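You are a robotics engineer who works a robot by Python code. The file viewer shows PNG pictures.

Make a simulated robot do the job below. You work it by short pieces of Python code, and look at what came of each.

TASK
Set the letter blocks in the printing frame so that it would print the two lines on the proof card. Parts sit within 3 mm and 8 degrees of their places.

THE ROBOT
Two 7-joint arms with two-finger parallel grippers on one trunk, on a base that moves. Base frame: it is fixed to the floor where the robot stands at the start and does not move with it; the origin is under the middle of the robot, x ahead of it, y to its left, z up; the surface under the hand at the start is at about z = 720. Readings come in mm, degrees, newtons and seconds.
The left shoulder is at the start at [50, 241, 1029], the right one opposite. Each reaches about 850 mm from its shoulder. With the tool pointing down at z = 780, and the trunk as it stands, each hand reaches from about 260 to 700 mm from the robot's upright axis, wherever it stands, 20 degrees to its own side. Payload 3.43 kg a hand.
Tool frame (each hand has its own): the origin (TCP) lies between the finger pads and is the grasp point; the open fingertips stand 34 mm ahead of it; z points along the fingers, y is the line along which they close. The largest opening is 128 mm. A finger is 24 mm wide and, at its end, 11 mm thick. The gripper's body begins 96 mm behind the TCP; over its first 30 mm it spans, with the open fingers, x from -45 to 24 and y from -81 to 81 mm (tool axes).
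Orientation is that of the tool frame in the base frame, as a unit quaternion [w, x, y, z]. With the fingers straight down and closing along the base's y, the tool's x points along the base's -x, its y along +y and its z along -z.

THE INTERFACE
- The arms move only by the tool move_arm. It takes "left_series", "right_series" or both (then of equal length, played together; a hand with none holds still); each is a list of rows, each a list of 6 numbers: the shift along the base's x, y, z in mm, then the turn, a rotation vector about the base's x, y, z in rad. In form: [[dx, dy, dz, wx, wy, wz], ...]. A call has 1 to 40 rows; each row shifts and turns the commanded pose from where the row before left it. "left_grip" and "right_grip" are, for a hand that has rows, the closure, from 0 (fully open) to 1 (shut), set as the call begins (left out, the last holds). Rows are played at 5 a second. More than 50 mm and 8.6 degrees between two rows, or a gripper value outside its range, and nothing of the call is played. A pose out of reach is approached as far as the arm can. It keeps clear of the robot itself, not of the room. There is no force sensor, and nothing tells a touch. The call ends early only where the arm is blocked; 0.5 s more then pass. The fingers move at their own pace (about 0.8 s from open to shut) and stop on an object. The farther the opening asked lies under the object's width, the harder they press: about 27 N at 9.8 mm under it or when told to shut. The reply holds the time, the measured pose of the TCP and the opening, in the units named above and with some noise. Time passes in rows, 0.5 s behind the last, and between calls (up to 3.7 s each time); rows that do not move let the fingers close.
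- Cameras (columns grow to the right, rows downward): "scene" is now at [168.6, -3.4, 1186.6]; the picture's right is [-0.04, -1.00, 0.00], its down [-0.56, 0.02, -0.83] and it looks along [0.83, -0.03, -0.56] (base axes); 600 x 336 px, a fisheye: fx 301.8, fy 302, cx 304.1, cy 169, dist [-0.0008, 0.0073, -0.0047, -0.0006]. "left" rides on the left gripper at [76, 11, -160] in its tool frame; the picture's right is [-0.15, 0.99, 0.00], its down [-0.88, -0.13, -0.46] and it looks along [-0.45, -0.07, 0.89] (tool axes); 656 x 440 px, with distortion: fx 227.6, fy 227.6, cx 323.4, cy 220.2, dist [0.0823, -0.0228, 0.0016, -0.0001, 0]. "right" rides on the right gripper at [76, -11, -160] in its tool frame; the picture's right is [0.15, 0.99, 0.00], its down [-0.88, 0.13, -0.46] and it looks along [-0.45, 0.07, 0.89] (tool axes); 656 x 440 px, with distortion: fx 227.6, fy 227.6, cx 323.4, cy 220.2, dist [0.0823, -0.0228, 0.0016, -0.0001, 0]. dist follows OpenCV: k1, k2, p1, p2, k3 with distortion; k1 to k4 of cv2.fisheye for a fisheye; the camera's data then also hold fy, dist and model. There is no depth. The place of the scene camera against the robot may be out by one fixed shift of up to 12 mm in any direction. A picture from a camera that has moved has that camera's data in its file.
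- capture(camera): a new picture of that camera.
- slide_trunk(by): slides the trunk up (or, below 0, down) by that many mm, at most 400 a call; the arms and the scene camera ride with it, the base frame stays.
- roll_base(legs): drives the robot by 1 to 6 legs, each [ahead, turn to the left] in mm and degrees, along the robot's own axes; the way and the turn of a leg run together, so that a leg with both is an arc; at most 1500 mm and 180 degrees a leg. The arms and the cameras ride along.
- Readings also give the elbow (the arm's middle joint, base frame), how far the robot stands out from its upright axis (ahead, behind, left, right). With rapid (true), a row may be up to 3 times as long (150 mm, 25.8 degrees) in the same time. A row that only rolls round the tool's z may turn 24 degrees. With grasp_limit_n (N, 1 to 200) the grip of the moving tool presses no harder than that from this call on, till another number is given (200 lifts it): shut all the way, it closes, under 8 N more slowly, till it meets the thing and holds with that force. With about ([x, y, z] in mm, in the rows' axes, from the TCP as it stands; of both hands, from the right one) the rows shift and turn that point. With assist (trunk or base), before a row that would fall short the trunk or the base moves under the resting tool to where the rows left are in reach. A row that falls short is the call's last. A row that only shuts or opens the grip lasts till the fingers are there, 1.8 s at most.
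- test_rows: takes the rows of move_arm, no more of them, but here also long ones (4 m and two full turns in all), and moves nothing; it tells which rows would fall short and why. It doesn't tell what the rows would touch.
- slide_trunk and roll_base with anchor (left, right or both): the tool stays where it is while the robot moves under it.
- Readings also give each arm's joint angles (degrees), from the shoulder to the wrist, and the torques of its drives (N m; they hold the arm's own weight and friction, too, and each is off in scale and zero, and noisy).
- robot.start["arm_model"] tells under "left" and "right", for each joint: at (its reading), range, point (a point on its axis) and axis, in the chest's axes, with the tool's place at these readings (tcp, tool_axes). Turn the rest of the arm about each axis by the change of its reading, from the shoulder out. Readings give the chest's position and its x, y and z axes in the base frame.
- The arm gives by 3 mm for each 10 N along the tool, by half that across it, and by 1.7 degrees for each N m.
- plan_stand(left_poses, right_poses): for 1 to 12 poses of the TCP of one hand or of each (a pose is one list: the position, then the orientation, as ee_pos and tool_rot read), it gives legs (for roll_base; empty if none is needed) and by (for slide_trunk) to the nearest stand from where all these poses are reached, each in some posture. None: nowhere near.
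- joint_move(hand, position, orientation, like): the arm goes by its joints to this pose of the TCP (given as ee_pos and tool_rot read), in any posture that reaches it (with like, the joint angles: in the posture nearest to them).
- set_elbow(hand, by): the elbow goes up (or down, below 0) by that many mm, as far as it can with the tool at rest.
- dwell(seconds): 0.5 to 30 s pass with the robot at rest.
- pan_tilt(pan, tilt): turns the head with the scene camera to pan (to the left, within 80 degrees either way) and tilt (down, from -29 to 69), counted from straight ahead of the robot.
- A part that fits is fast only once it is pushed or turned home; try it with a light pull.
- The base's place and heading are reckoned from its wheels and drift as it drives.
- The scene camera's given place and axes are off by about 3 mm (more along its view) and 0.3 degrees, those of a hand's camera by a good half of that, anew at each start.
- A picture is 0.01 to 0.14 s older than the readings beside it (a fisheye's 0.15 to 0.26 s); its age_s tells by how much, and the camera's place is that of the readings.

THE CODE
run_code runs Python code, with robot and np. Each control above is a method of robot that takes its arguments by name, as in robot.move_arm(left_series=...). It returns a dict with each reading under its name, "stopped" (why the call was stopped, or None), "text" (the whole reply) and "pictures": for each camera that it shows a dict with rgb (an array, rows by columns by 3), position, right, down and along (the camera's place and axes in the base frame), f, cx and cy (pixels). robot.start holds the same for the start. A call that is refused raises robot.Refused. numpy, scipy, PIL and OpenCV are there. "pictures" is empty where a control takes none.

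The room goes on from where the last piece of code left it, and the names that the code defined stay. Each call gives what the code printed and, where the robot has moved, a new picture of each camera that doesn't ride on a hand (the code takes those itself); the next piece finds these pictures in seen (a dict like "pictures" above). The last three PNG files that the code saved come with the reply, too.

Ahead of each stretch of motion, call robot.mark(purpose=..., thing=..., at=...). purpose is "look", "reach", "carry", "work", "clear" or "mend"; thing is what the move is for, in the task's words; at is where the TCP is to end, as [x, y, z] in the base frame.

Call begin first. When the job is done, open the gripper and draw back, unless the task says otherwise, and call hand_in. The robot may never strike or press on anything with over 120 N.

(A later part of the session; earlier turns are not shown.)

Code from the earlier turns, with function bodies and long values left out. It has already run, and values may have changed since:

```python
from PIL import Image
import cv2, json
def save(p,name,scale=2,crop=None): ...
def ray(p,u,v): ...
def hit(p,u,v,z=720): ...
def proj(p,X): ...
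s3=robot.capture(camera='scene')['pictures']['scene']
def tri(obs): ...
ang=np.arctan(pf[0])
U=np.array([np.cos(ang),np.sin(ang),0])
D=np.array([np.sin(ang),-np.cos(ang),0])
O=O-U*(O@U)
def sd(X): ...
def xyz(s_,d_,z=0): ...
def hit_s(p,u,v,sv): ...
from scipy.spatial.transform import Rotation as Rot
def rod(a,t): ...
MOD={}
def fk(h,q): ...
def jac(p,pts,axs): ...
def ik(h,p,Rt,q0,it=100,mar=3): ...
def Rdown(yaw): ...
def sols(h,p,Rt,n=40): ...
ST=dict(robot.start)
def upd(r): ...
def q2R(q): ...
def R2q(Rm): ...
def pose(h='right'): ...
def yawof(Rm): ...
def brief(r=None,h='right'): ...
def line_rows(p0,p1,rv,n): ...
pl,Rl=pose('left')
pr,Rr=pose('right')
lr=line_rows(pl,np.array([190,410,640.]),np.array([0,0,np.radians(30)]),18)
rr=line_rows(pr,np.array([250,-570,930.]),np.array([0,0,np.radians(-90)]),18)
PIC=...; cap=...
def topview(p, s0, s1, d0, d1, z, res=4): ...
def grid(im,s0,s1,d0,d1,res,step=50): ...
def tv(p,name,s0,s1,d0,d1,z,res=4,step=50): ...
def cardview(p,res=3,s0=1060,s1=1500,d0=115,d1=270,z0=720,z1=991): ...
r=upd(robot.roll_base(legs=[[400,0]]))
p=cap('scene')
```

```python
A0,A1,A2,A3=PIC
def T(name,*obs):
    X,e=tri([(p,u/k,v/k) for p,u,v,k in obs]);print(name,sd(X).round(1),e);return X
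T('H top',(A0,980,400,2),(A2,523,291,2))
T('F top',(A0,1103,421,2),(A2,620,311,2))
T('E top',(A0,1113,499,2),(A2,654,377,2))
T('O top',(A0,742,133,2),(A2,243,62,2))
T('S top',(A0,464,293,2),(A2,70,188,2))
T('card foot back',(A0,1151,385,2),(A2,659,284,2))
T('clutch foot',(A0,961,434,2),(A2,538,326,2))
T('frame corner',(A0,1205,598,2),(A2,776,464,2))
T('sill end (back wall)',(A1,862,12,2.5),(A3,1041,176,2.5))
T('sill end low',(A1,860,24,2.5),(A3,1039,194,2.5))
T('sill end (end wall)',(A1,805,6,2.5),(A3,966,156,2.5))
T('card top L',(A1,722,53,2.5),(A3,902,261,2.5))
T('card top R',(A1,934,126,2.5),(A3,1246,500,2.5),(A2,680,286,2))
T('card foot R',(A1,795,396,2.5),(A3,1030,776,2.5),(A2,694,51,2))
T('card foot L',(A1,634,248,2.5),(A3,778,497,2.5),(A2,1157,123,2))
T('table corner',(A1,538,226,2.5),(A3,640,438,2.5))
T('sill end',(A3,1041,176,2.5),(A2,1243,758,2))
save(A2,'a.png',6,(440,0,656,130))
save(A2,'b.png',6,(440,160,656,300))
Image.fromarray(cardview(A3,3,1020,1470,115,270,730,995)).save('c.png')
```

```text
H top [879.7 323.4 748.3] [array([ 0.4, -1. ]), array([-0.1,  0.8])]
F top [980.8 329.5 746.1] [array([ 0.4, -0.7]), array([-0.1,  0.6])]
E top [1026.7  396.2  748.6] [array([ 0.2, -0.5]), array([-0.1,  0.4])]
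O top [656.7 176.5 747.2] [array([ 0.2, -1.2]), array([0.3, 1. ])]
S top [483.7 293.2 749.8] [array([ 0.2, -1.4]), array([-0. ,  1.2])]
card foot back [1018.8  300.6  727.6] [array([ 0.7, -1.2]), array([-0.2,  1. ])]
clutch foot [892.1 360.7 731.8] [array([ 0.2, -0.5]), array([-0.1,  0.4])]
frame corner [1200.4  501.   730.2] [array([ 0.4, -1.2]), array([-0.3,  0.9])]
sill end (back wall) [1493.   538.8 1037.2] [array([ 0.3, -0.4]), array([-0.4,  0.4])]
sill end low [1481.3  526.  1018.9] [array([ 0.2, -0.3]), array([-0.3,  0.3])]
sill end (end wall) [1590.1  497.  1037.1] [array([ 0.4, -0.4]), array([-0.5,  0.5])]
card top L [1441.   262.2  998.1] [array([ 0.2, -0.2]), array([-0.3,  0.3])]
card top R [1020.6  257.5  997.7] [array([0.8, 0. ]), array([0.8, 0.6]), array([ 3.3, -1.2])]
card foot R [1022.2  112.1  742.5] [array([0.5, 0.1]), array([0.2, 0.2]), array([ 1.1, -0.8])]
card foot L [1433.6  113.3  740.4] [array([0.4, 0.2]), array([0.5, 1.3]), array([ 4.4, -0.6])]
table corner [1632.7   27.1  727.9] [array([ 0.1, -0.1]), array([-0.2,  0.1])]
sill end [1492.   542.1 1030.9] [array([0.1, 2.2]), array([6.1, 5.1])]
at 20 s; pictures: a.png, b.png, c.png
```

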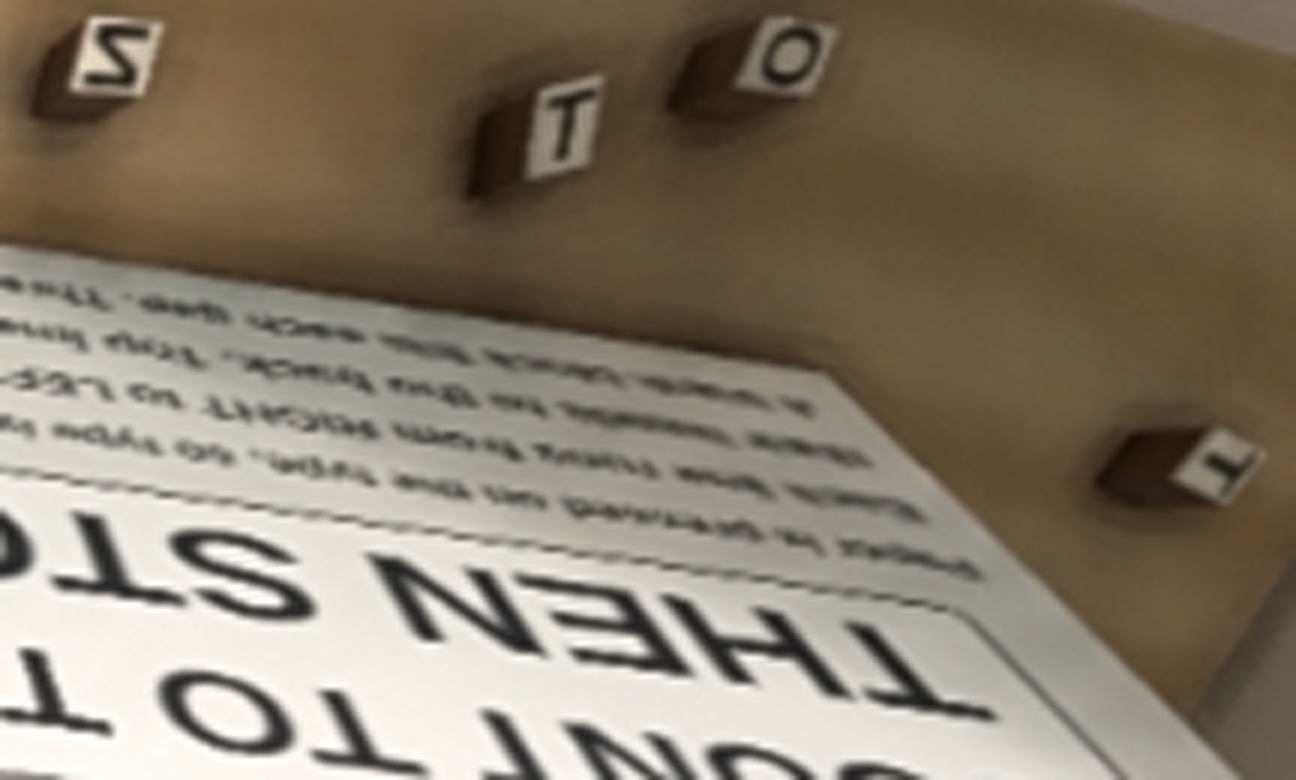

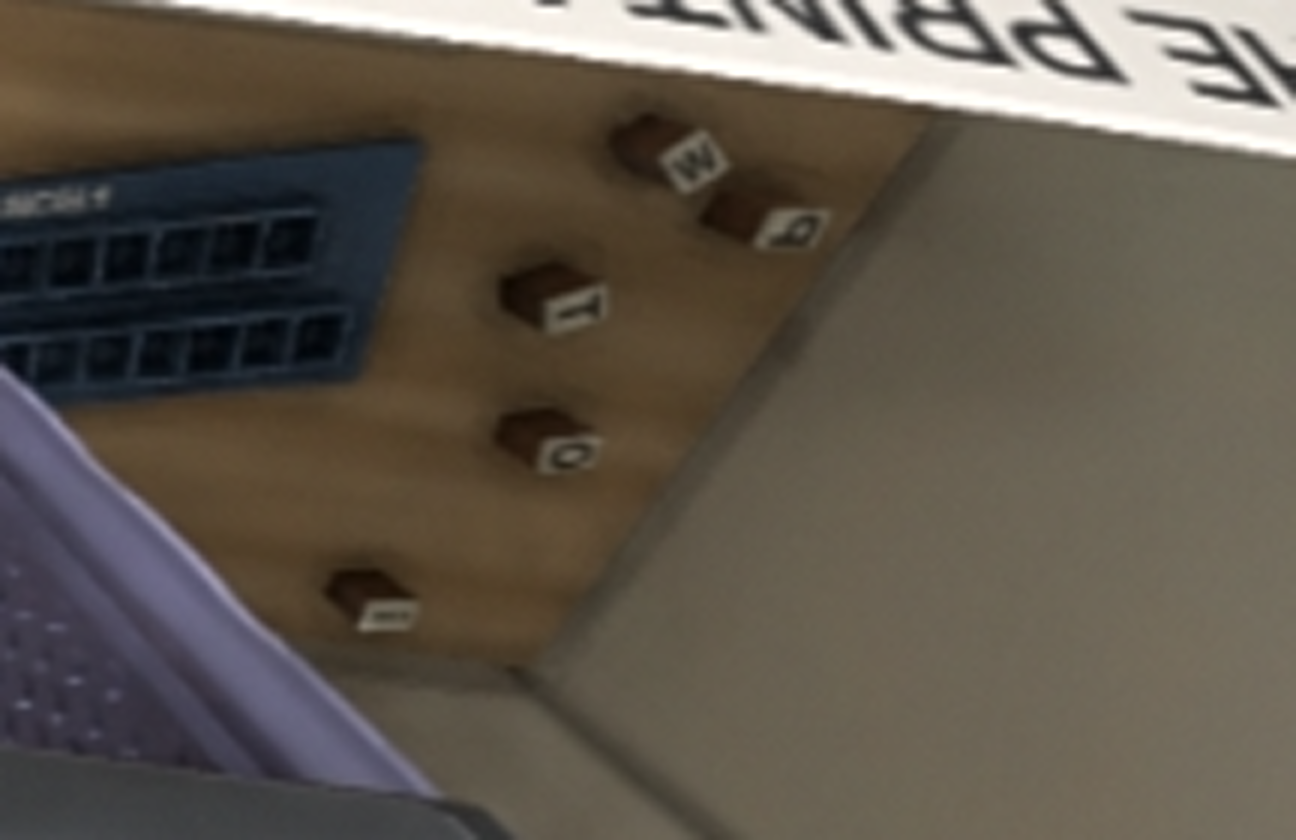

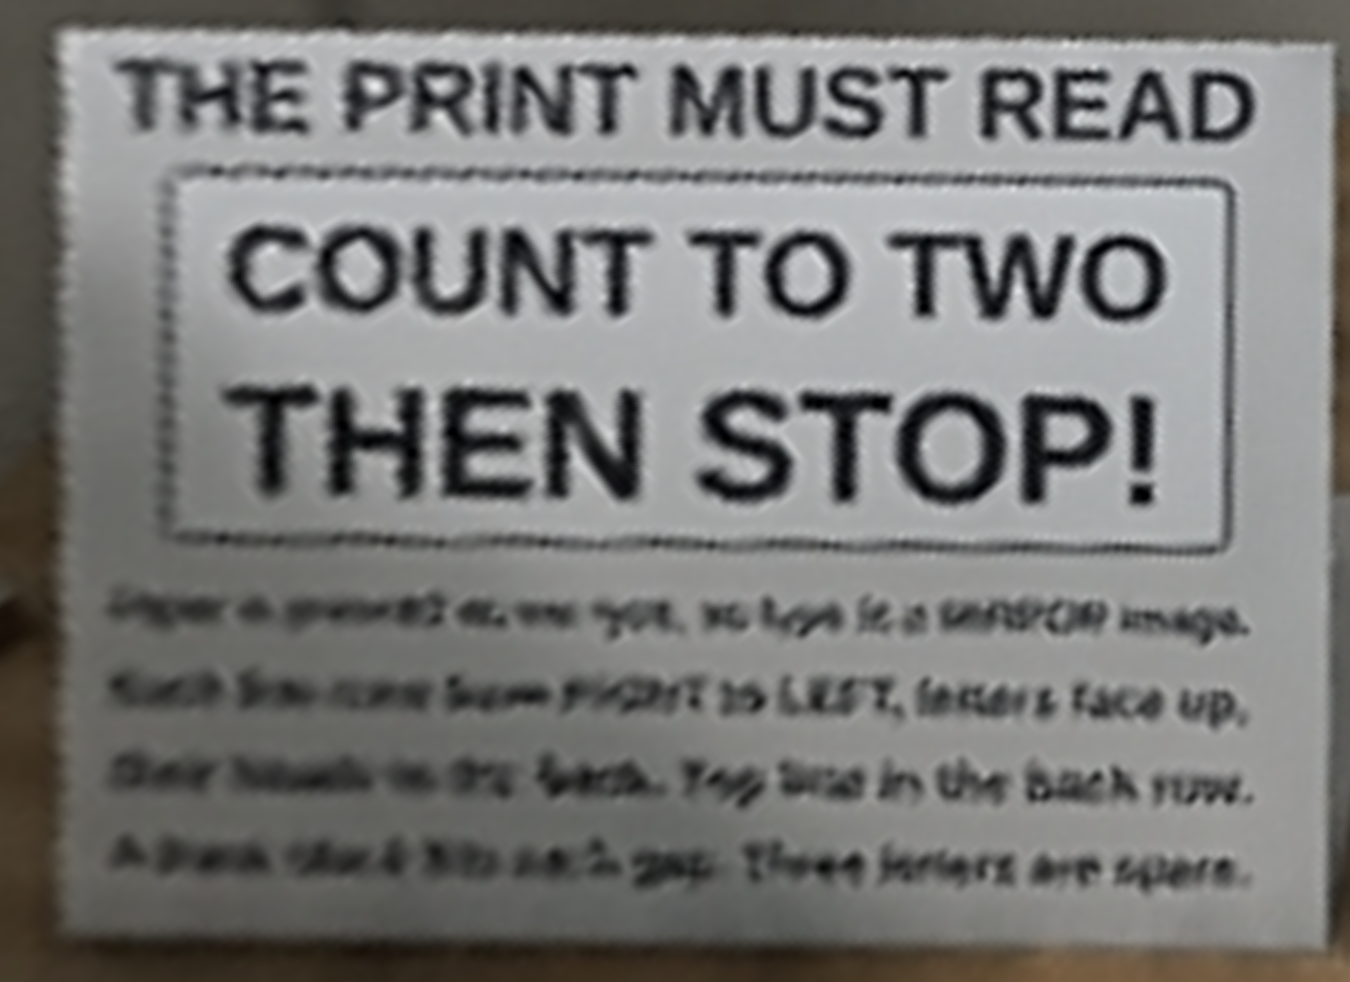

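```python
def chestT(st=None):
    st=st or ST
    hd=np.radians(st['robot x, y, heading'][2])
    return np.array(st['chest position'],float),rod(np.array([0,0,1.]),hd)
def track(h,q0,path,c,Rc,w=None):
    q=np.array(q0,float);out=[]
    for p,Rt in path:
        q,ok=ik(h,Rc.T@(p-c),Rc.T@Rt,q,30,mar=0);out.append(q.copy())
    return np.array(out)
st0=robot.start
for h,tg,yw,real in [('right',[250,-570,930.],-90,[44.5,121.5,-41.4,104.0,-67.0,91.6,-97.5]),('left',[190,410,640.],30,[62.7,105.6,-107.1,134.9,61.3,-55.3,67.5])]:
    p0=np.array(st0[h+'_ee_pos']);path=[(p0+(np.array(tg)-p0)*t,Rdown(yw*t)) for t in np.linspace(0,1,100)]
    Q=track(h,st0[h+'_joint angles'],path,np.array([0,0,1029.]),np.eye(3));print(Q[-1].round(1),real,fk(h,Q[-1])[2][3].round(),fk(h,real)[2][3].round())
c,Rc=chestT();p,Rm,pts,axs=fk('right',ST['right_joint angles']);print(c+Rc@p,ST['right_ee_pos'],c+Rc@pts[3],ST['right_elbow'],ST['chest axes'])
pp,Rp=pose()
im=cv2.resize(np.ascontiguousarray(A3['rgb'][0:220,480:600]),None,fx=6,fy=6,interpolation=cv2.INTER_CUBIC)
def drawpts(im,P_,X,col,ox,oy,k,close=True):
    uv=(proj(P_,X)-[ox,oy]+0.5)*k-0.5
    cv2.polylines(im,[uv.astype(np.int32)],close,col,1)
for z,(x0,x1,y) in {-96:(-45,24,81),-126:(-45,24,81),-165:(-30,30,75),34:(-12,12,75)}.items():
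    drawpts(im,A3,[pp+Rp@np.array(v) for v in [(x0,-y,z),(x1,-y,z),(x1,y,z),(x0,y,z)]],(255,0,0),480,0,6)
for z in [-180,-236,-280]:
    drawpts(im,A3,[pp+Rp@np.array((45*np.cos(a),45*np.sin(a),z)) for a in np.linspace(0,6.28,30)],(0,255,0),480,0,6)
for z in [-160,-190]:
    drawpts(im,A3,[pp+Rp@np.array(v) for v in [(56,-32,z),(98,-32,z),(98,10,z),(56,10,z)]],(255,255,0),480,0,6)
Image.fromarray(im).save('a.png')
# left hand in the start picture
pp,Rp=np.array(st0['left_ee_pos']),q2R(st0['left_tool_rot'])
im=cv2.resize(np.ascontiguousarray(s3['rgb'][0:220,140:470]),None,fx=4,fy=4,interpolation=cv2.INTER_CUBIC)
for z,(x0,x1,y) in {-96:(-45,24,81),-126:(-45,24,81),-165:(-30,30,75),34:(-12,12,75)}.items():
    drawpts(im,s3,[pp+Rp@np.array(v) for v in [(x0,-y,z),(x1,-y,z),(x1,y,z),(x0,y,z)]],(255,0,0),140,0,4)
_,_,pts,_=fk('left',st0['left_joint angles']);pts=pts+[0,0,1028.5]
ax_=(pts[5]-pts[3]);ax_/=np.linalg.norm(ax_);e1=np.cross(ax_,[0,0,1]);e1/=np.linalg.norm(e1);e2=np.cross(ax_,e1)
for t in np.linspace(0,1,6):
    cc=pts[3]+(pts[5]-pts[3])*t
    drawpts(im,s3,[cc+45*(np.cos(a)*e1+np.sin(a)*e2) for a in np.linspace(0,6.28,30)],(0,255,0),140,0,4)
Image.fromarray(im).save('b.png')
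```

```text
[ 49.6 118.5 -42.3 103.6 -69.8  95.9 -96.1] [44.5, 121.5, -41.4, 104.0, -67.0, 91.6, -97.5] [ -44. -520.   99.] [ -45. -512.  118.]
[ 44.6 105.  -91.8 135.7  60.9 -51.1  70.9] [62.7, 105.6, -107.1, 134.9, 61.3, -55.3, 67.5] [  7. 546.  43.] [-10. 545.  25.]
[1158.2174352   -74.76404278 1083.58697495] [1158.4, -73.0, 1083.2] [ 867.07106642 -149.00140414 1301.87712517] [869.2, -149.3, 1304.8] [[0.9033, 0.4289, 0.0004], [-0.4289, 0.9033, 0.0], [-0.0004, -0.0002, 1.0]]
at 20 s; pictures: a.png, b.png
```

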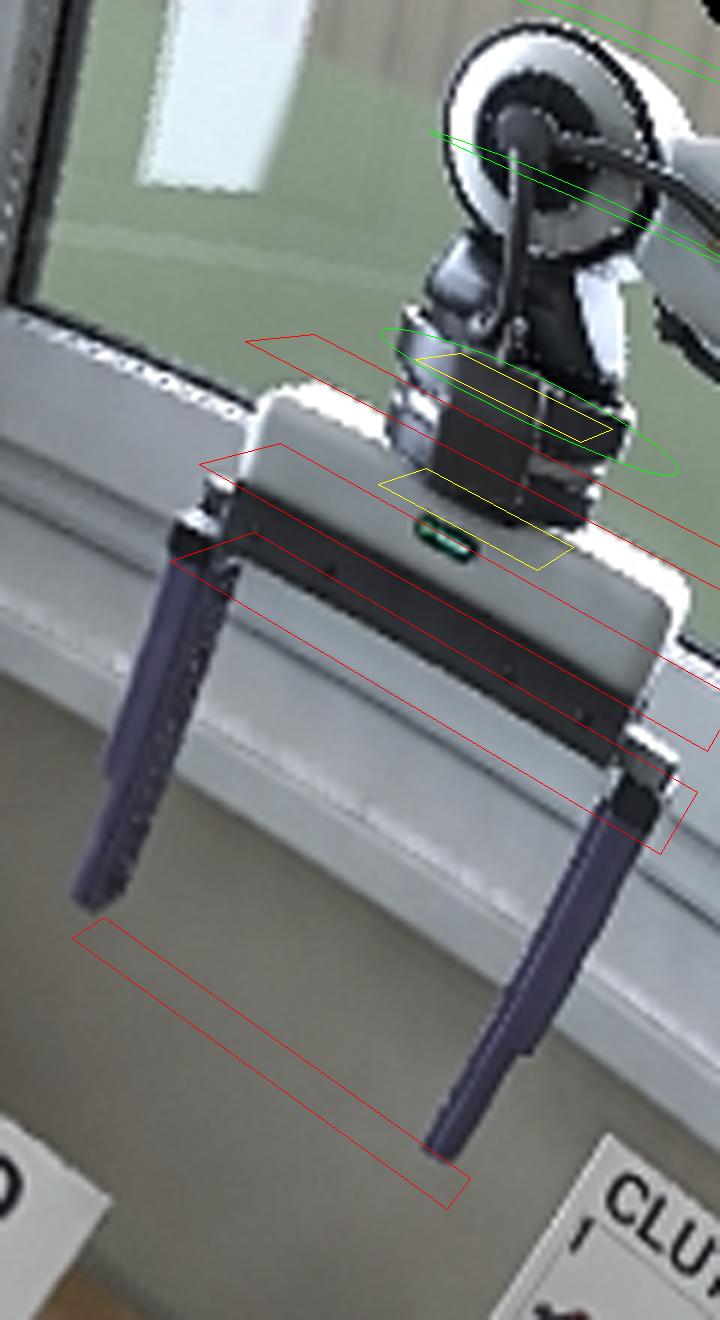

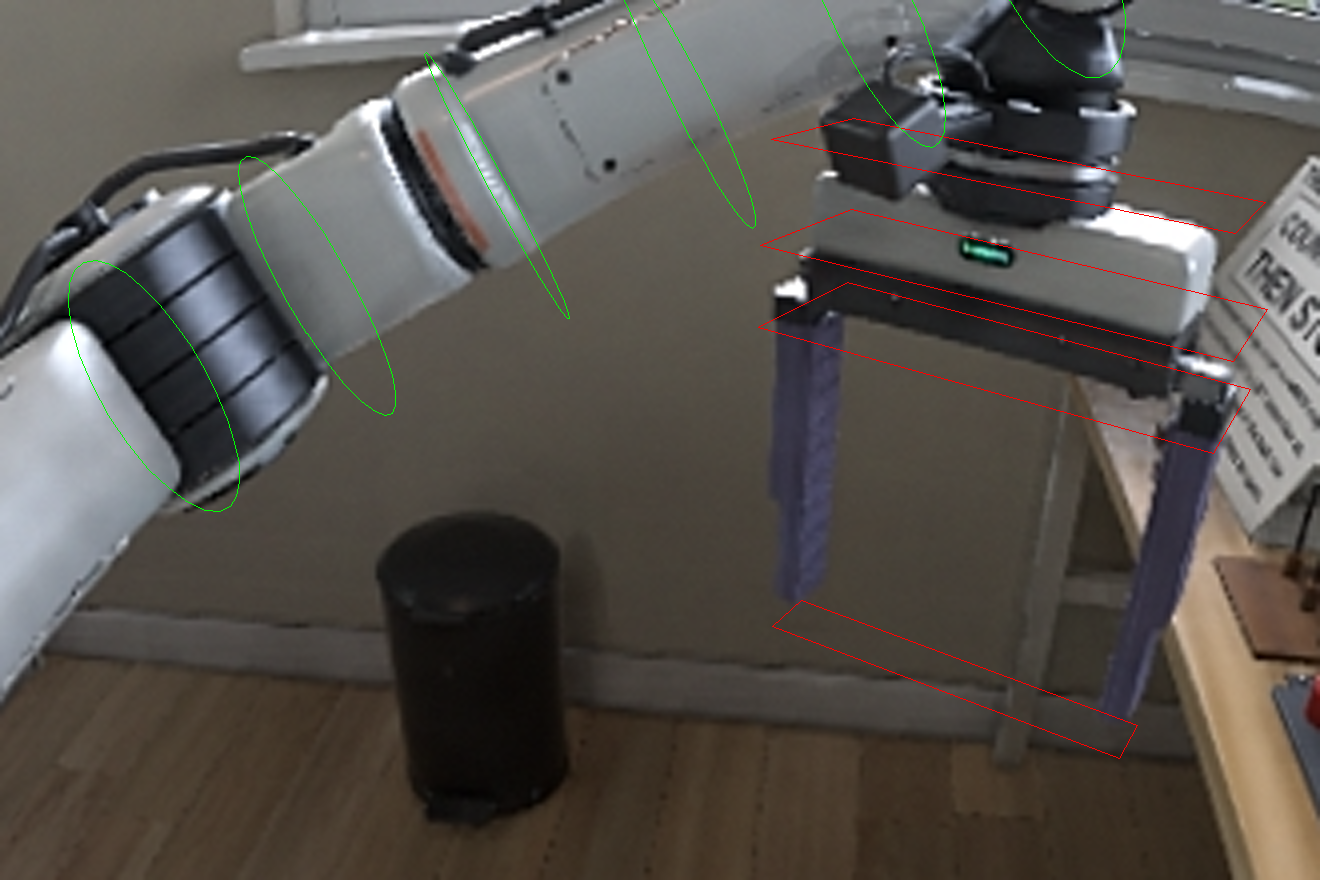

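```python
from scipy.interpolate import CubicSpline, PchipInterpolator
def sdN(X): X=np.atleast_2d(X);return np.stack([(X-O)@U,(X-O)@D,X[:,2]],1)
def d_box(Q,lo,hi):
    lo=np.array(lo,float);hi=np.array(hi,float);q=np.maximum(lo-Q,Q-hi)
    return np.linalg.norm(np.maximum(q,0),axis=1)+np.minimum(q.max(1),0)
def d_poly(Q2,V):
    V=np.array(V,float);d=np.full(len(Q2),1e9);ins=np.ones(len(Q2),bool)
    ar=sum(V[i][0]*V[(i+1)%len(V)][1]-V[i][1]*V[(i+1)%len(V)][0] for i in range(len(V)))
    for i in range(len(V)):
        a=V[i];b=V[(i+1)%len(V)];e=b-a;w=Q2-a;t=np.clip(w@e/(e@e),0,1)
        d=np.minimum(d,np.linalg.norm(w-t[:,None]*e,axis=1));ins&=(e[0]*w[:,1]-e[1]*w[:,0])*ar>0
    return np.where(ins,-d,d)
def d_prism(Q,V,s0,s1):
    a=d_poly(Q[:,1:],V);b=np.maximum(s0-Q[:,0],Q[:,0]-s1)
    return np.hypot(np.maximum(a,0),np.maximum(b,0))+np.minimum(np.maximum(a,b),0)
ENV=dict(off=np.zeros(3))
def env(Q):
    Q=Q-ENV['off']
    return dict(card=np.minimum(d_prism(Q,[(104,722),(258,995),(267,991),(116,722)],1018,1443),d_prism(Q,[(112,722),(228,925),(302,730),(302,722)],1018,1443)),
      clutch=d_prism(Q,[(355,722),(512,995),(560,995),(560,722)],470,894),
      wall=np.minimum(580-Q[:,1],1640-Q[:,0]),
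      sill=np.minimum(d_box(Q,(-2000,528,1003),(1495,700,1034)),d_box(Q,(1586,-2000,1003),(1700,500,1034))),
      pencils=np.minimum(d_box(Q,(432,130,720),(562,172,856)),d_box(Q,(845,100,720),(985,145,820))),
      misc=np.minimum(np.minimum(d_box(Q,(815,225,720),(950,260,785)),d_box(Q,(630,285,720),(770,315,775))),np.minimum(d_box(Q,(150,250,720),(395,340,830)),d_box(Q,(640,40,720),(830,100,765)))))
def boxpts(x0,x1,y0,y1,z0,z1,st=25):
    f=lambda a,b:np.linspace(a,b,max(2,int(np.ceil((b-a)/st))+1))
    return np.array([(x,y,z) for x in f(x0,x1) for y in f(y0,y1) for z in f(z0,z1)])
GP=np.vstack([boxpts(-45,24,-72,72,-126,-96),boxpts(-32,28,-68,68,-160,-126),boxpts(55,98,-32,10,-195,-150),boxpts(30,75,-15,10,-215,-180)])
def armpts(q,p,Rm,c,Rc,w=40):
    _,_,pts,axs=fk('right',q);pts=c+pts@Rc.T;axs=axs@Rc.T
    F=np.vstack([boxpts(-12,12,w/2,w/2+12,-96,34,30),boxpts(-12,12,-w/2-12,-w/2,-96,34,30)])
    X=[p+np.vstack([GP,F])@Rm.T];rad=[np.zeros(len(X[0]))];nm=['hand']*len(X[0])
    def capsule(a,b,r,n,name):
        X.append(a+(b-a)*np.linspace(0,1,n)[:,None]);rad.append(np.full(n,r));nm.extend([name]*n)
    W=p-236*Rm[:,2]
    capsule(p-175*Rm[:,2],W,38,4,'wrist');capsule(W-18*axs[5],W+18*axs[5],38,3,'wrist')
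    capsule(W,pts[3],42,16,'fore');capsule(pts[3],pts[1],62,10,'upper')
    return np.vstack(X),np.concatenate(rad),nm
def clearance(q,p,Rm,c,Rc,w=40):
    X,rad,nm=armpts(q,p,Rm,c,Rc,w);e=env(sdN(X));best=(1e9,)
    for k,v in e.items():
        v=v-rad;i=v.argmin()
        if v[i]<best[0]: best=(round(v[i],1),k,nm[i])
    return best
YB=np.degrees(ang)
def Rb(yaw,tilt=0,roll=0):  # yaw counted in the bench's axes; tilt about the closing line
    return Rdown(yaw+YB)@rod(np.array([0,1.,0]),np.radians(tilt))@rod(np.array([1.,0,0]),np.radians(roll))
def yawnow():
    q=ST['right_joint angles'];p,Rm=pose();y=yawof(Rm)-YB
    return y+360*round((YW[0]-y)/360)
YW=[-90.]
def cur():
    p,Rm=pose();y=yawnow();M=Rb(y).T@Rm
    return np.r_[sd(p),y,np.degrees(np.arctan2(M[0,2],M[2,2])),np.degrees(np.arcsin(-M[1,2]))]
def W2P(w): return xyz(*w[:3]),Rb(*w[3:6])
def spline(wps,vmax=42,wmax=8.0,blend=40,ease=3):
    Wp=np.array([np.r_[w,np.zeros(6-len(w))] for w in wps],float)
    def ln(dw): return np.maximum(np.linalg.norm(dw[...,:3],axis=-1)/vmax,np.linalg.norm(dw[...,3:],axis=-1)/wmax)
    pts=[Wp[0]]
    for i in range(1,len(Wp)-1):
        a=Wp[i-1]-Wp[i];b=Wp[i+1]-Wp[i]
        ta=min(0.5,blend/vmax/max(ln(a),1e-6));tb=min(0.5,blend/vmax/max(ln(b),1e-6))
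        for t in np.linspace(0,1,12): pts.append(Wp[i]+a*ta*(1-t)**2+b*tb*t**2)
    pts.append(Wp[-1]);pts=np.array(pts)
    L=np.r_[0,np.cumsum(ln(np.diff(pts,axis=0))+1e-9)]
    n=max(2,int(np.ceil(L[-1]+ease*0.7)))
    while True:
        k=np.arange(n)+0.5;v=np.minimum(1,np.minimum((k+0.3)/(ease*0.7+.3),(n-k)/ease))
        if v.sum()>=L[-1]: break
        n+=1
    u=np.r_[0,np.cumsum(v)]/v.sum()*L[-1]
    return np.stack([np.interp(u,L,pts[:,j]) for j in range(6)],1)
def torows(path):
    Ps=[W2P(w) for w in path]
    return [[float(x) for x in np.r_[b[0]-a[0],Rot.from_matrix(b[1]@a[1].T).as_rotvec()]] for a,b in zip(Ps[:-1],Ps[1:])]
def sim(path,q0=None,cT=None,w=40,verbose=True):
    c,Rc=cT or chestT();q=np.array(q0 if q0 is not None else ST['right_joint angles'],float);worst=(1e9,);lim=(1e9,0);okall=True
    for i in range(len(path)):
        for t in ([1] if i==0 else [.33,.66,1]):
            wv=path[i] if i==0 else path[i-1]+(path[i]-path[i-1])*t
            p,Rm=W2P(wv);q,ok=ik('right',Rc.T@(p-c),Rc.T@Rm,q,30,mar=0);okall&=ok
        cl=clearance(q,p,Rm,c,Rc,w)
        if cl[0]<worst[0]: worst=cl+(i,)
        mm=np.minimum(q-MOD['right']['rng'][:,0],MOD['right']['rng'][:,1]-q)
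        if mm.min()<lim[0]: lim=(round(mm.min(),1),int(mm.argmin())+1,i)
    if verbose: print('rows',len(path)-1,'ok',okall,'clear',worst,'end',cl,'limit',lim,'q',q.round(),'elb',sd(c+Rc@fk('right',q)[2][3]).round())
    return q,worst,okall,lim
def standT(s0,dz=0):
    c,Rc=chestT();return c+Rc[:,0]*(s0-sd(c)[0])+[0,0,dz],Rc
for s0 in [950,1000,1050,1100]:
  for dz in [0,40]:
    w0=cur();w0[0]+=s0-sd(chestT()[0])[0];w0[2]+=dz
    print(s0,dz)
    q,*_=sim(spline([w0,(1280,400,1070,-120),(1280,400,880,-166)]),cT=standT(s0,dz))
    q1,*_=sim(spline([(1280,400,880,-166),(1390,377,830,-166),(1390,377,772,-166)]),q,cT=standT(s0,dz))
    q1,*_=sim(spline([(1280,400,880,-166),(1205,468,830,-166),(1205,468,772,-166)]),q,cT=standT(s0,dz))
    q1,*_=sim(spline([(1280,400,880,-166),(1000,400,830,-120),(880,323,830,-90),(880,323,772,-90)]),q,cT=standT(s0,dz))
```

```text
950 0
rows 12 ok True clear (np.float64(43.6), 'sill', 'hand', 9) end (np.float64(47.3), 'sill', 'hand') limit (np.float64(16.4), 6, 4) q [  6.  90. -18.  72. -86.  78. -34.] elb [1010.  283. 1177.]
rows 7 ok True clear (np.float64(6.6), 'card', 'fore', 7) end (np.float64(6.6), 'card', 'fore') limit (np.float64(24.0), 6, 3) q [  45.   53.  -29.   37. -122.   82.  -43.] elb [1140.  218. 1059.]
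rows 7 ok True clear (np.float64(8.0), 'sill', 'wrist', 5) end (np.float64(8.2), 'sill', 'wrist') limit (np.float64(37.0), 6, 0) q [  3.  83. -31.  52. -77.  64. -54.] elb [1010.  280. 1137.]
rows 14 ok True clear (np.float64(25.3), 'clutch', 'hand', 14) end (np.float64(25.3), 'clutch', 'hand') limit (np.float64(10.9), 2, 11) q [  52.  129. -131.  104.  -60.   20. -149.] elb [ 837.  219. 1287.]
950 40
rows 12 ok True clear (np.float64(43.6), 'sill', 'hand', 9) end (np.float64(47.3), 'sill', 'hand') limit (np.float64(16.3), 6, 5) q [ 12.  85. -26.  69. -89.  75. -34.] elb [1015.  281. 1194.]
rows 7 ok True clear (np.float64(22.2), 'card', 'fore', 7) end (np.float64(22.2), 'card', 'fore') limit (np.float64(22.7), 4, 7) q [  49.   49.  -35.   25. -120.   75.  -48.] elb [1162.  202. 1095.]
rows 7 ok True clear (np.float64(8.4), 'sill', 'wrist', 5) end (np.float64(8.8), 'sill', 'wrist') limit (np.float64(40.0), 6, 0) q [  9.  76. -32.  45. -84.  64. -57.] elb [1020.  271. 1139.]
rows 14 ok True clear (np.float64(25.3), 'clutch', 'hand', 14) end (np.float64(25.3), 'clutch', 'hand') limit (np.float64(8.5), 3, 14) q [  55.  121. -138.   99.  -50.   13. -155.] elb [ 860.  242. 1297.]
1000 0
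rows 12 ok True clear (np.float64(43.6), 'sill', 'hand', 9) end (np.float64(47.3), 'sill', 'hand') limit (np.float64(21.5), 6, 4) q [ 25. 102. -53.  81. -74.  66. -36.] elb [1030.  280. 1233.]
rows 7 ok True clear (np.float64(30.9), 'card', 'upper', 7) end (np.float64(30.9), 'card', 'upper') limit (np.float64(34.9), 6, 4) q [  35.   68.  -43.   55. -101.   75.  -34.] elb [1126.  258. 1088.]
rows 7 ok True clear (np.float64(9.1), 'sill', 'wrist', 5) end (np.float64(9.3), 'sill', 'wrist') limit (np.float64(44.3), 2, 2) q [ 23.  93. -72.  60. -58.  52. -59.] elb [1046.  284. 1185.]
rows 14 ok True clear (np.float64(25.3), 'clutch', 'hand', 14) end (np.float64(25.3), 'clutch', 'hand') limit (np.float64(2.4), 2, 11) q [  66.  141. -135.  100.  -69.   29. -153.] elb [ 826.  178. 1266.]
1000 40
rows 12 ok True clear (np.float64(43.6), 'sill', 'hand', 9) end (np.float64(47.3), 'sill', 'hand') limit (np.float64(23.3), 6, 0) q [ 26.  98. -57.  78. -75.  62. -36.] elb [1039.  283. 1252.]
rows 7 ok True clear (np.float64(39.4), 'card', 'hand', 4) end (np.float64(41.7), 'card', 'fore') limit (np.float64(40.9), 6, 4) q [ 37.  65. -50.  49. -99.  70. -37.] elb [1140.  249. 1115.]
rows 7 ok True clear (np.float64(9.3), 'sill', 'hand', 3) end (np.float64(9.9), 'sill', 'wrist') limit (np.float64(48.7), 2, 2) q [ 21.  87. -72.  54. -57.  50. -62.] elb [1058.  283. 1194.]
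rows 14 ok True clear (np.float64(25.3), 'clutch', 'hand', 14) end (np.float64(25.3), 'clutch', 'hand') limit (np.float64(3.1), 3, 14) q [  69.  133. -144.   95.  -62.   22. -156.] elb [ 847.  205. 1283.]
1050 0
rows 12 ok True clear (np.float64(43.6), 'sill', 'hand', 9) end (np.float64(47.3), 'sill', 'hand') limit (np.float64(23.3), 6, 0) q [ 34. 109. -68.  87. -70.  60. -39.] elb [1048.  272. 1259.]
rows 7 ok True clear (np.float64(39.4), 'card', 'hand', 4) end (np.float64(41.8), 'card', 'hand') limit (np.float64(37.6), 2, 0) q [ 33.  81. -57.  68. -88.  65. -31.] elb [1135.  279. 1134.]
rows 7 ok True clear (np.float64(9.3), 'sill', 'hand', 3) end (np.float64(10.5), 'sill', 'wrist') limit (np.float64(37.5), 2, 1) q [ 37.  99. -92.  65. -52.  47. -64.] elb [1073.  284. 1205.]
rows 14 ok True clear (np.float64(25.3), 'clutch', 'hand', 14) end (np.float64(25.3), 'clutch', 'hand') limit (np.float64(0.0), 2, 11) q [  68.  144. -139.   94.  -60.   30. -167.] elb [ 861.  163. 1262.]
1050 40
rows 12 ok True clear (np.float64(43.6), 'sill', 'hand', 9) end (np.float64(47.3), 'sill', 'hand') limit (np.float64(23.3), 6, 0) q [ 34. 105. -72.  85. -71.  56. -39.] elb [1060.  278. 1280.]
rows 7 ok True clear (np.float64(39.4), 'card', 'hand', 4) end (np.float64(41.8), 'card', 'hand') limit (np.float64(41.6), 2, 0) q [ 35.  76. -64.  62. -87.  60. -33.] elb [1149.  273. 1155.]
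rows 7 ok True clear (np.float64(9.3), 'sill', 'hand', 3) end (np.float64(11.5), 'sill', 'wrist') limit (np.float64(41.6), 2, 0) q [ 34.  93. -95.  59. -46.  43. -68.] elb [1092.  285. 1218.]
rows 14 ok True clear (np.float64(25.3), 'clutch', 'hand', 14) end (np.float64(25.3), 'clutch', 'hand') limit (np.float64(1.2), 2, 12) q [  77.  144. -143.   89.  -68.   31. -163.] elb [ 852.  163. 1261.]
1100 0
rows 12 ok True clear (np.float64(43.6), 'sill', 'hand', 9) end (np.float64(47.3), 'sill', 'hand') limit (np.float64(21.4), 2, 4) q [ 42. 116. -79.  93. -69.  57. -43.] elb [1065.  262. 1274.]
rows 7 ok True clear (np.float64(39.4), 'card', 'hand', 4) end (np.float64(41.8), 'card', 'hand') limit (np.float64(31.1), 2, 0) q [ 37.  90. -72.  77. -81.  56. -31.] elb [1156.  286. 1173.]
rows 7 ok True clear (np.float64(9.3), 'sill', 'hand', 3) end (np.float64(11.7), 'sill', 'wrist') limit (np.float64(31.1), 2, 0) q [  50.  104. -108.   69.  -50.   44.  -69.] elb [1093.  280. 1214.]
rows 14 ok False clear (np.float64(25.3), 'clutch', 'hand', 14) end (np.float64(25.3), 'clutch', 'hand') limit (np.float64(0.0), 2, 9) q [  71.  147. -141.   89.  -61.   33. -172.] elb [ 898.  150. 1253.]
1100 40
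rows 12 ok True clear (np.float64(43.6), 'sill', 'hand', 9) end (np.float64(47.3), 'sill', 'hand') limit (np.float64(22.1), 2, 4) q [ 41. 112. -84.  90. -70.  51. -42.] elb [1079.  270. 1297.]
rows 7 ok True clear (np.float64(39.4), 'card', 'hand', 4) end (np.float64(41.8), 'card', 'hand') limit (np.float64(35.3), 2, 0) q [ 38.  85. -78.  72. -80.  52. -32.] elb [1171.  283. 1191.]
rows 7 ok True clear (np.float64(9.3), 'sill', 'hand', 3) end (np.float64(13.3), 'sill', 'wrist') limit (np.float64(31.9), 3, 7) q [  49.   97. -115.   63.  -40.   39.  -75.] elb [1119.  285. 1230.]
rows 14 ok False clear (np.float64(25.3), 'clutch', 'hand', 14) end (np.float64(25.3), 'clutch', 'hand') limit (np.float64(0.0), 2, 10) q [  80.  147. -145.   83.  -65.   33. -172.] elb [ 890.  149. 1253.]
at 20 s; pictures: none, as the robot has not moved
```

```python
robot.mark(purpose="look",thing="printing frame",at=xyz(1310,305,1083).tolist())
r=upd(robot.roll_base(legs=[[305,0]]));brief()
p=cap();save(p,'a.png',2);tv(p,'b.png',1100,1680,230,600,749,2.5)
p=cap('scene');save(p,'c.png',2.5)
```

```text
t 22.0 stop None right sd [1316.6  306.  1083.4] yaw -64.2 z [ 0.003  0.001 -1.   ] w 128.1 q [44.4, 121.5, -41.1, 104.1, -67.1, 91.7, -97.4] elb [1021.  246. 1303.] base [1071. -270.] -0.6 chest z 1183.6 out [332.0, 280.0, 608.0, 614.0]
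at 22 s; pictures: scene, a.png, b.png, c.png
```

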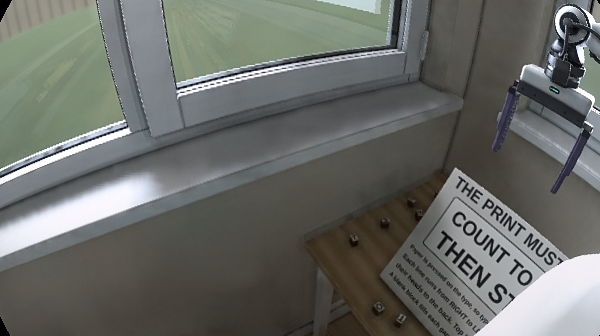

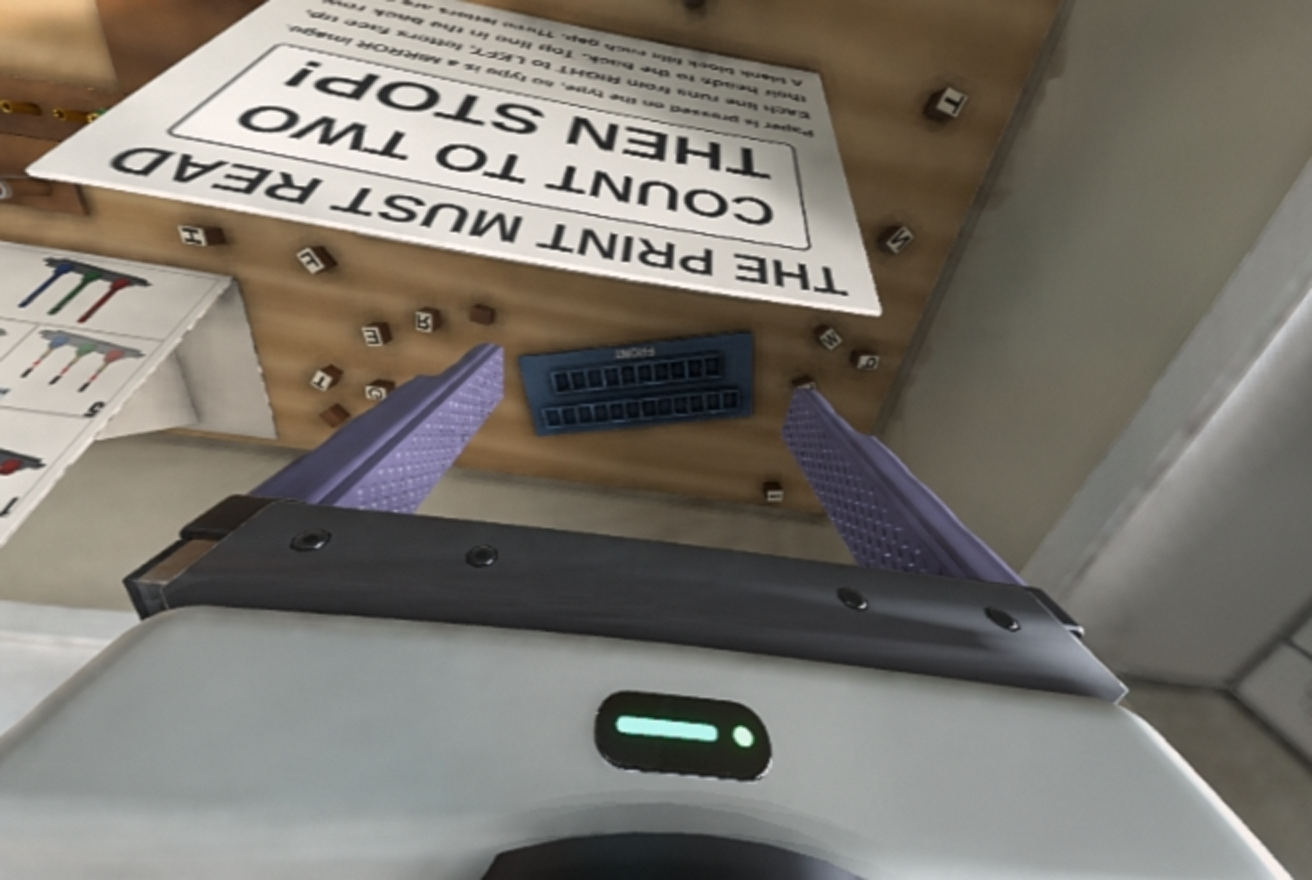

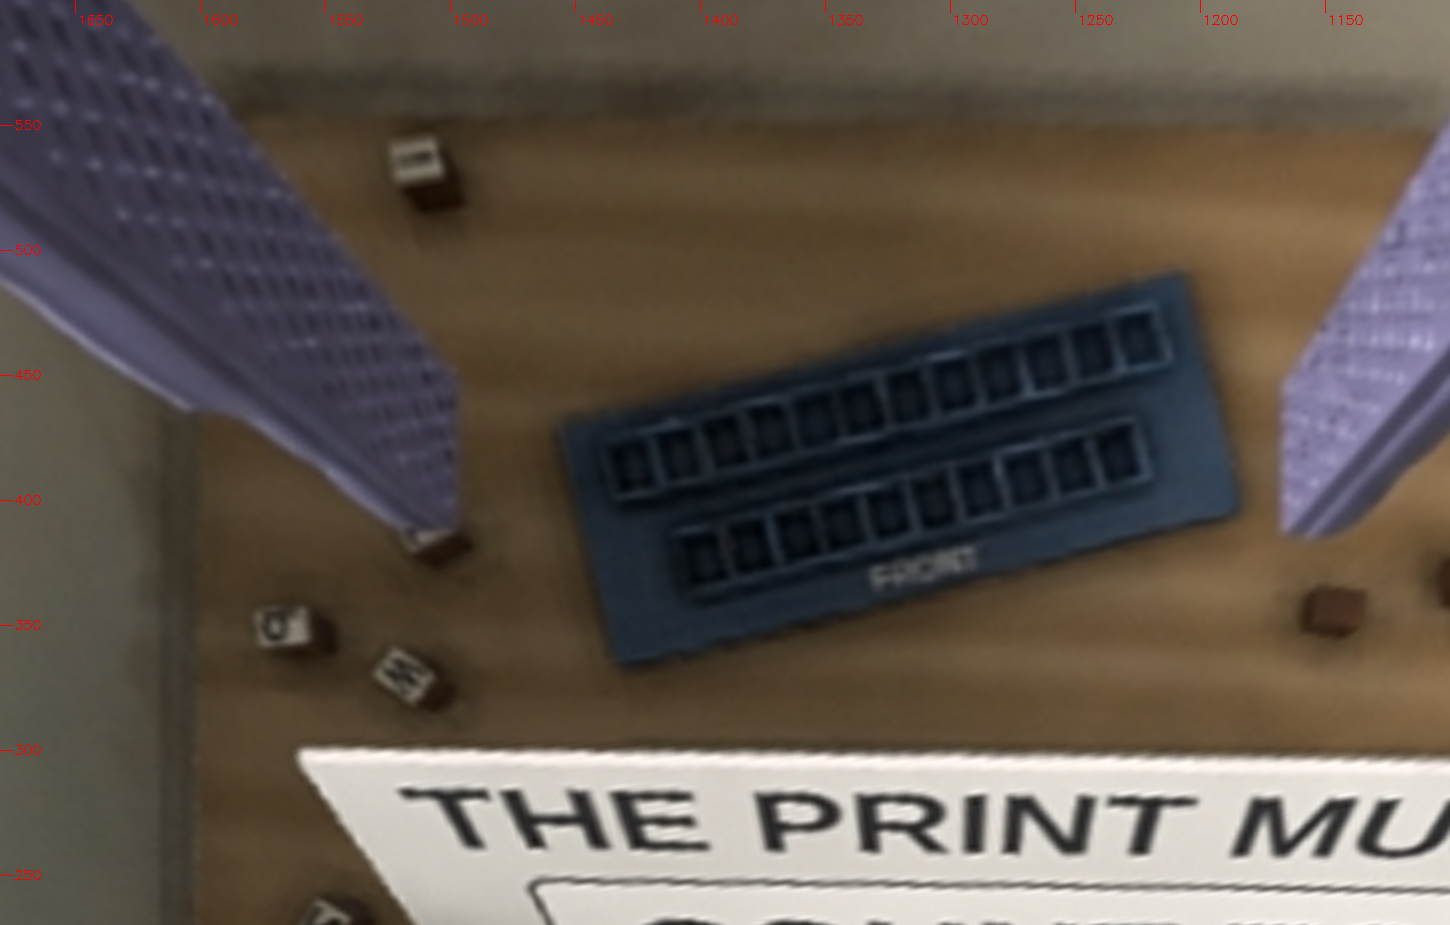

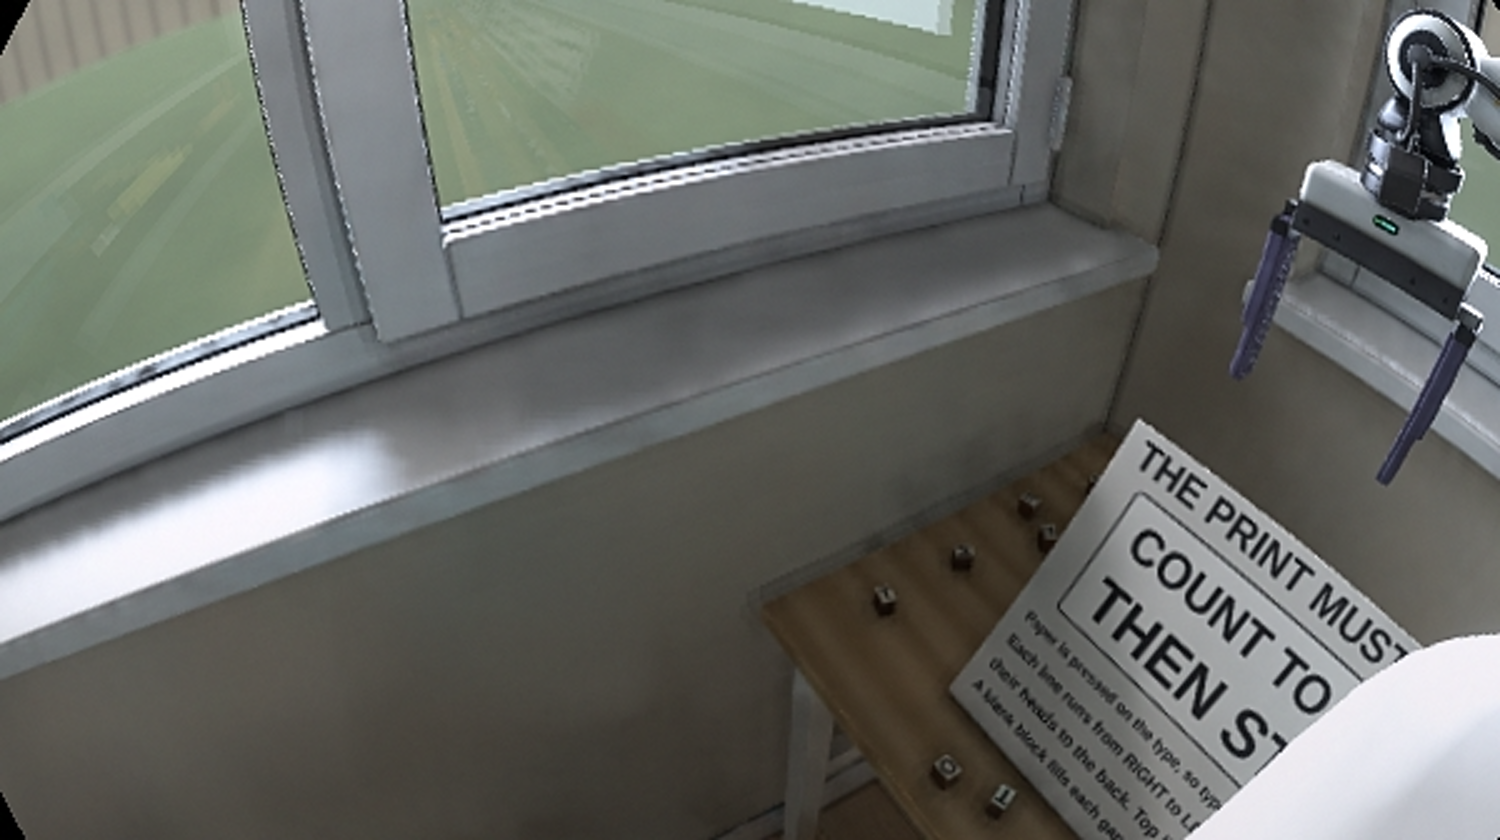

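```python
A4,A5=PIC[4],PIC[5]
ENV['off']=np.array([10,0,0.])
for u,v in [(1025,575),(1150,395),(1312,165)]: print('sill low edge',sd(hit(A4,u/2,v/2,1008)).round(),sd(hit(A4,u/2,v/2,1018)).round())
for u,v in [(1065,597),(1312,262)]: print('sill top edge',sd(hit(A4,u/2,v/2,1030)).round(),sd(hit(A4,u/2,v/2,1038)).round())
for u,v in [(880,435),(970,205),(1060,10),(700,507),(300,453)]: print('table edge',sd(hit(A4,u/2,v/2,724)).round())
for u,v in [(0,598),(130,608)]: print('back sill',sd(hit(A4,u/2,v/2,1008)).round())
for u,v in [(0,630),(110,636)]: print('back sill top',sd(hit(A4,u/2,v/2,1030)).round())
for u,v in [(882,316),(27,171)]: print('card top',sd(hit(A4,u/2,v/2,992)).round())
def go(wps,grip=None,w=40,minclear=8,dry=False,lim=None,start=None,**kw):
    path=spline([cur() if start is None else start]+list(wps),**kw)
    q,worst,ok,lm=sim(path,w=w)
    rows=torows(path)
    if dry: 
        print(robot.test_rows(right_series=rows[:40])['text']);return
    assert worst[0]>=minclear,'too close'
    assert len(rows)<=40
    t=robot.test_rows(right_series=rows)['text']
    assert t.startswith('every row is in reach'),t
    a=dict(right_series=rows)
    if grip is not None: a['right_grip']=float(1-grip/128)
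    if lim is not None: a['grasp_limit_n']=lim
    r=upd(robot.move_arm(**a));YW[0]=path[-1][3];CMD[:]=path[-1];show();return r
CMD=cur()
def show():
    c,Rc=chestT();p,Rm=pose()
    print('t',ST['t'],'stop',ST.get('stopped'),'at',cur().round(1),'w',ST['right_gripper_width'],'q',ST['right_joint angles'],'elb',sd(ST['right_elbow']).round(),'chest',sd(c).round(1),'hd',round(ST['robot x, y, heading'][2]-YB,2),'clear',clearance(ST['right_joint angles'],p,Rm,c,Rc))
go([(1310,405,1070,-120),(1310,405,860,-166)],dry=True,w=128)
```

```text
sill low edge [1578.  411. 1008.] [1566.  403. 1018.]
sill low edge [1577.  285. 1008.] [1566.  282. 1018.]
sill low edge [1580.  180. 1008.] [1568.  182. 1018.]
sill top edge [1583.  406. 1030.] [1572.  400. 1038.]
sill top edge [1580.  216. 1030.] [1570.  216. 1038.]
table edge [1630.  445.  724.]
table edge [1619.  192.  724.]
table edge [1624.   50.  724.]
table edge [1429.  585.  724.]
table edge [914. 570. 724.]
back sill [ 924.  517. 1008.]
back sill [1001.  517. 1008.]
back sill top [ 948.  518. 1030.]
back sill top [1010.  516. 1030.]
card top [1436.  265.  992.]
card top [1028.  259.  992.]
rows 12 ok True clear (np.float64(38.6), 'sill', 'hand', 9) end (np.float64(45.5), 'sill', 'hand') limit (np.float64(23.2), 6, 0) q [ 33. 107. -69.  84. -70.  59. -39.] elb [1083.  277. 1247.]
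every row is in reach
at 22 s; pictures: scene
```

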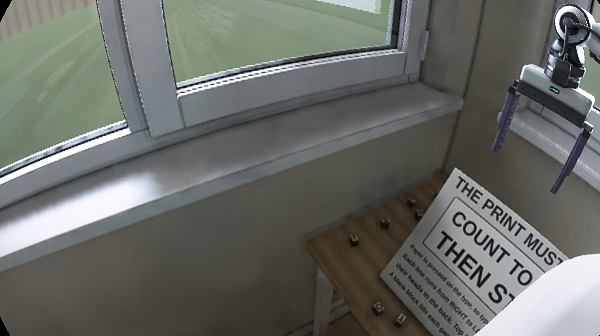

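```python
robot.mark(purpose="look",thing="pockets of the printing frame",at=xyz(1310,400,860).tolist())
go([(1310,400,1070,-120),(1310,400,860,-166)],w=128)
p=cap();save(p,'a.png',2);tv(p,'b.png',1170,1470,330,500,738,4.8)
```

```text
rows 12 ok True clear (np.float64(43.6), 'sill', 'hand', 9) end (np.float64(50.2), 'sill', 'hand') limit (np.float64(23.2), 6, 0) q [ 33. 107. -69.  86. -70.  58. -38.] elb [1082.  276. 1248.]
t 24.6 stop None at [ 1.3111e+03  4.0100e+02  8.5910e+02 -1.6590e+02 -1.0000e-01  5.0000e-01] w 128.1 q [31.8, 106.7, -67.6, 85.2, -69.8, 58.4, -38.8] elb [1086.  276. 1249.] chest [1072.3 -266.8 1183.6] hd -0.63 clear (np.float64(48.8), 'sill', 'hand')
at 25 s; pictures: scene, a.png, b.png
```

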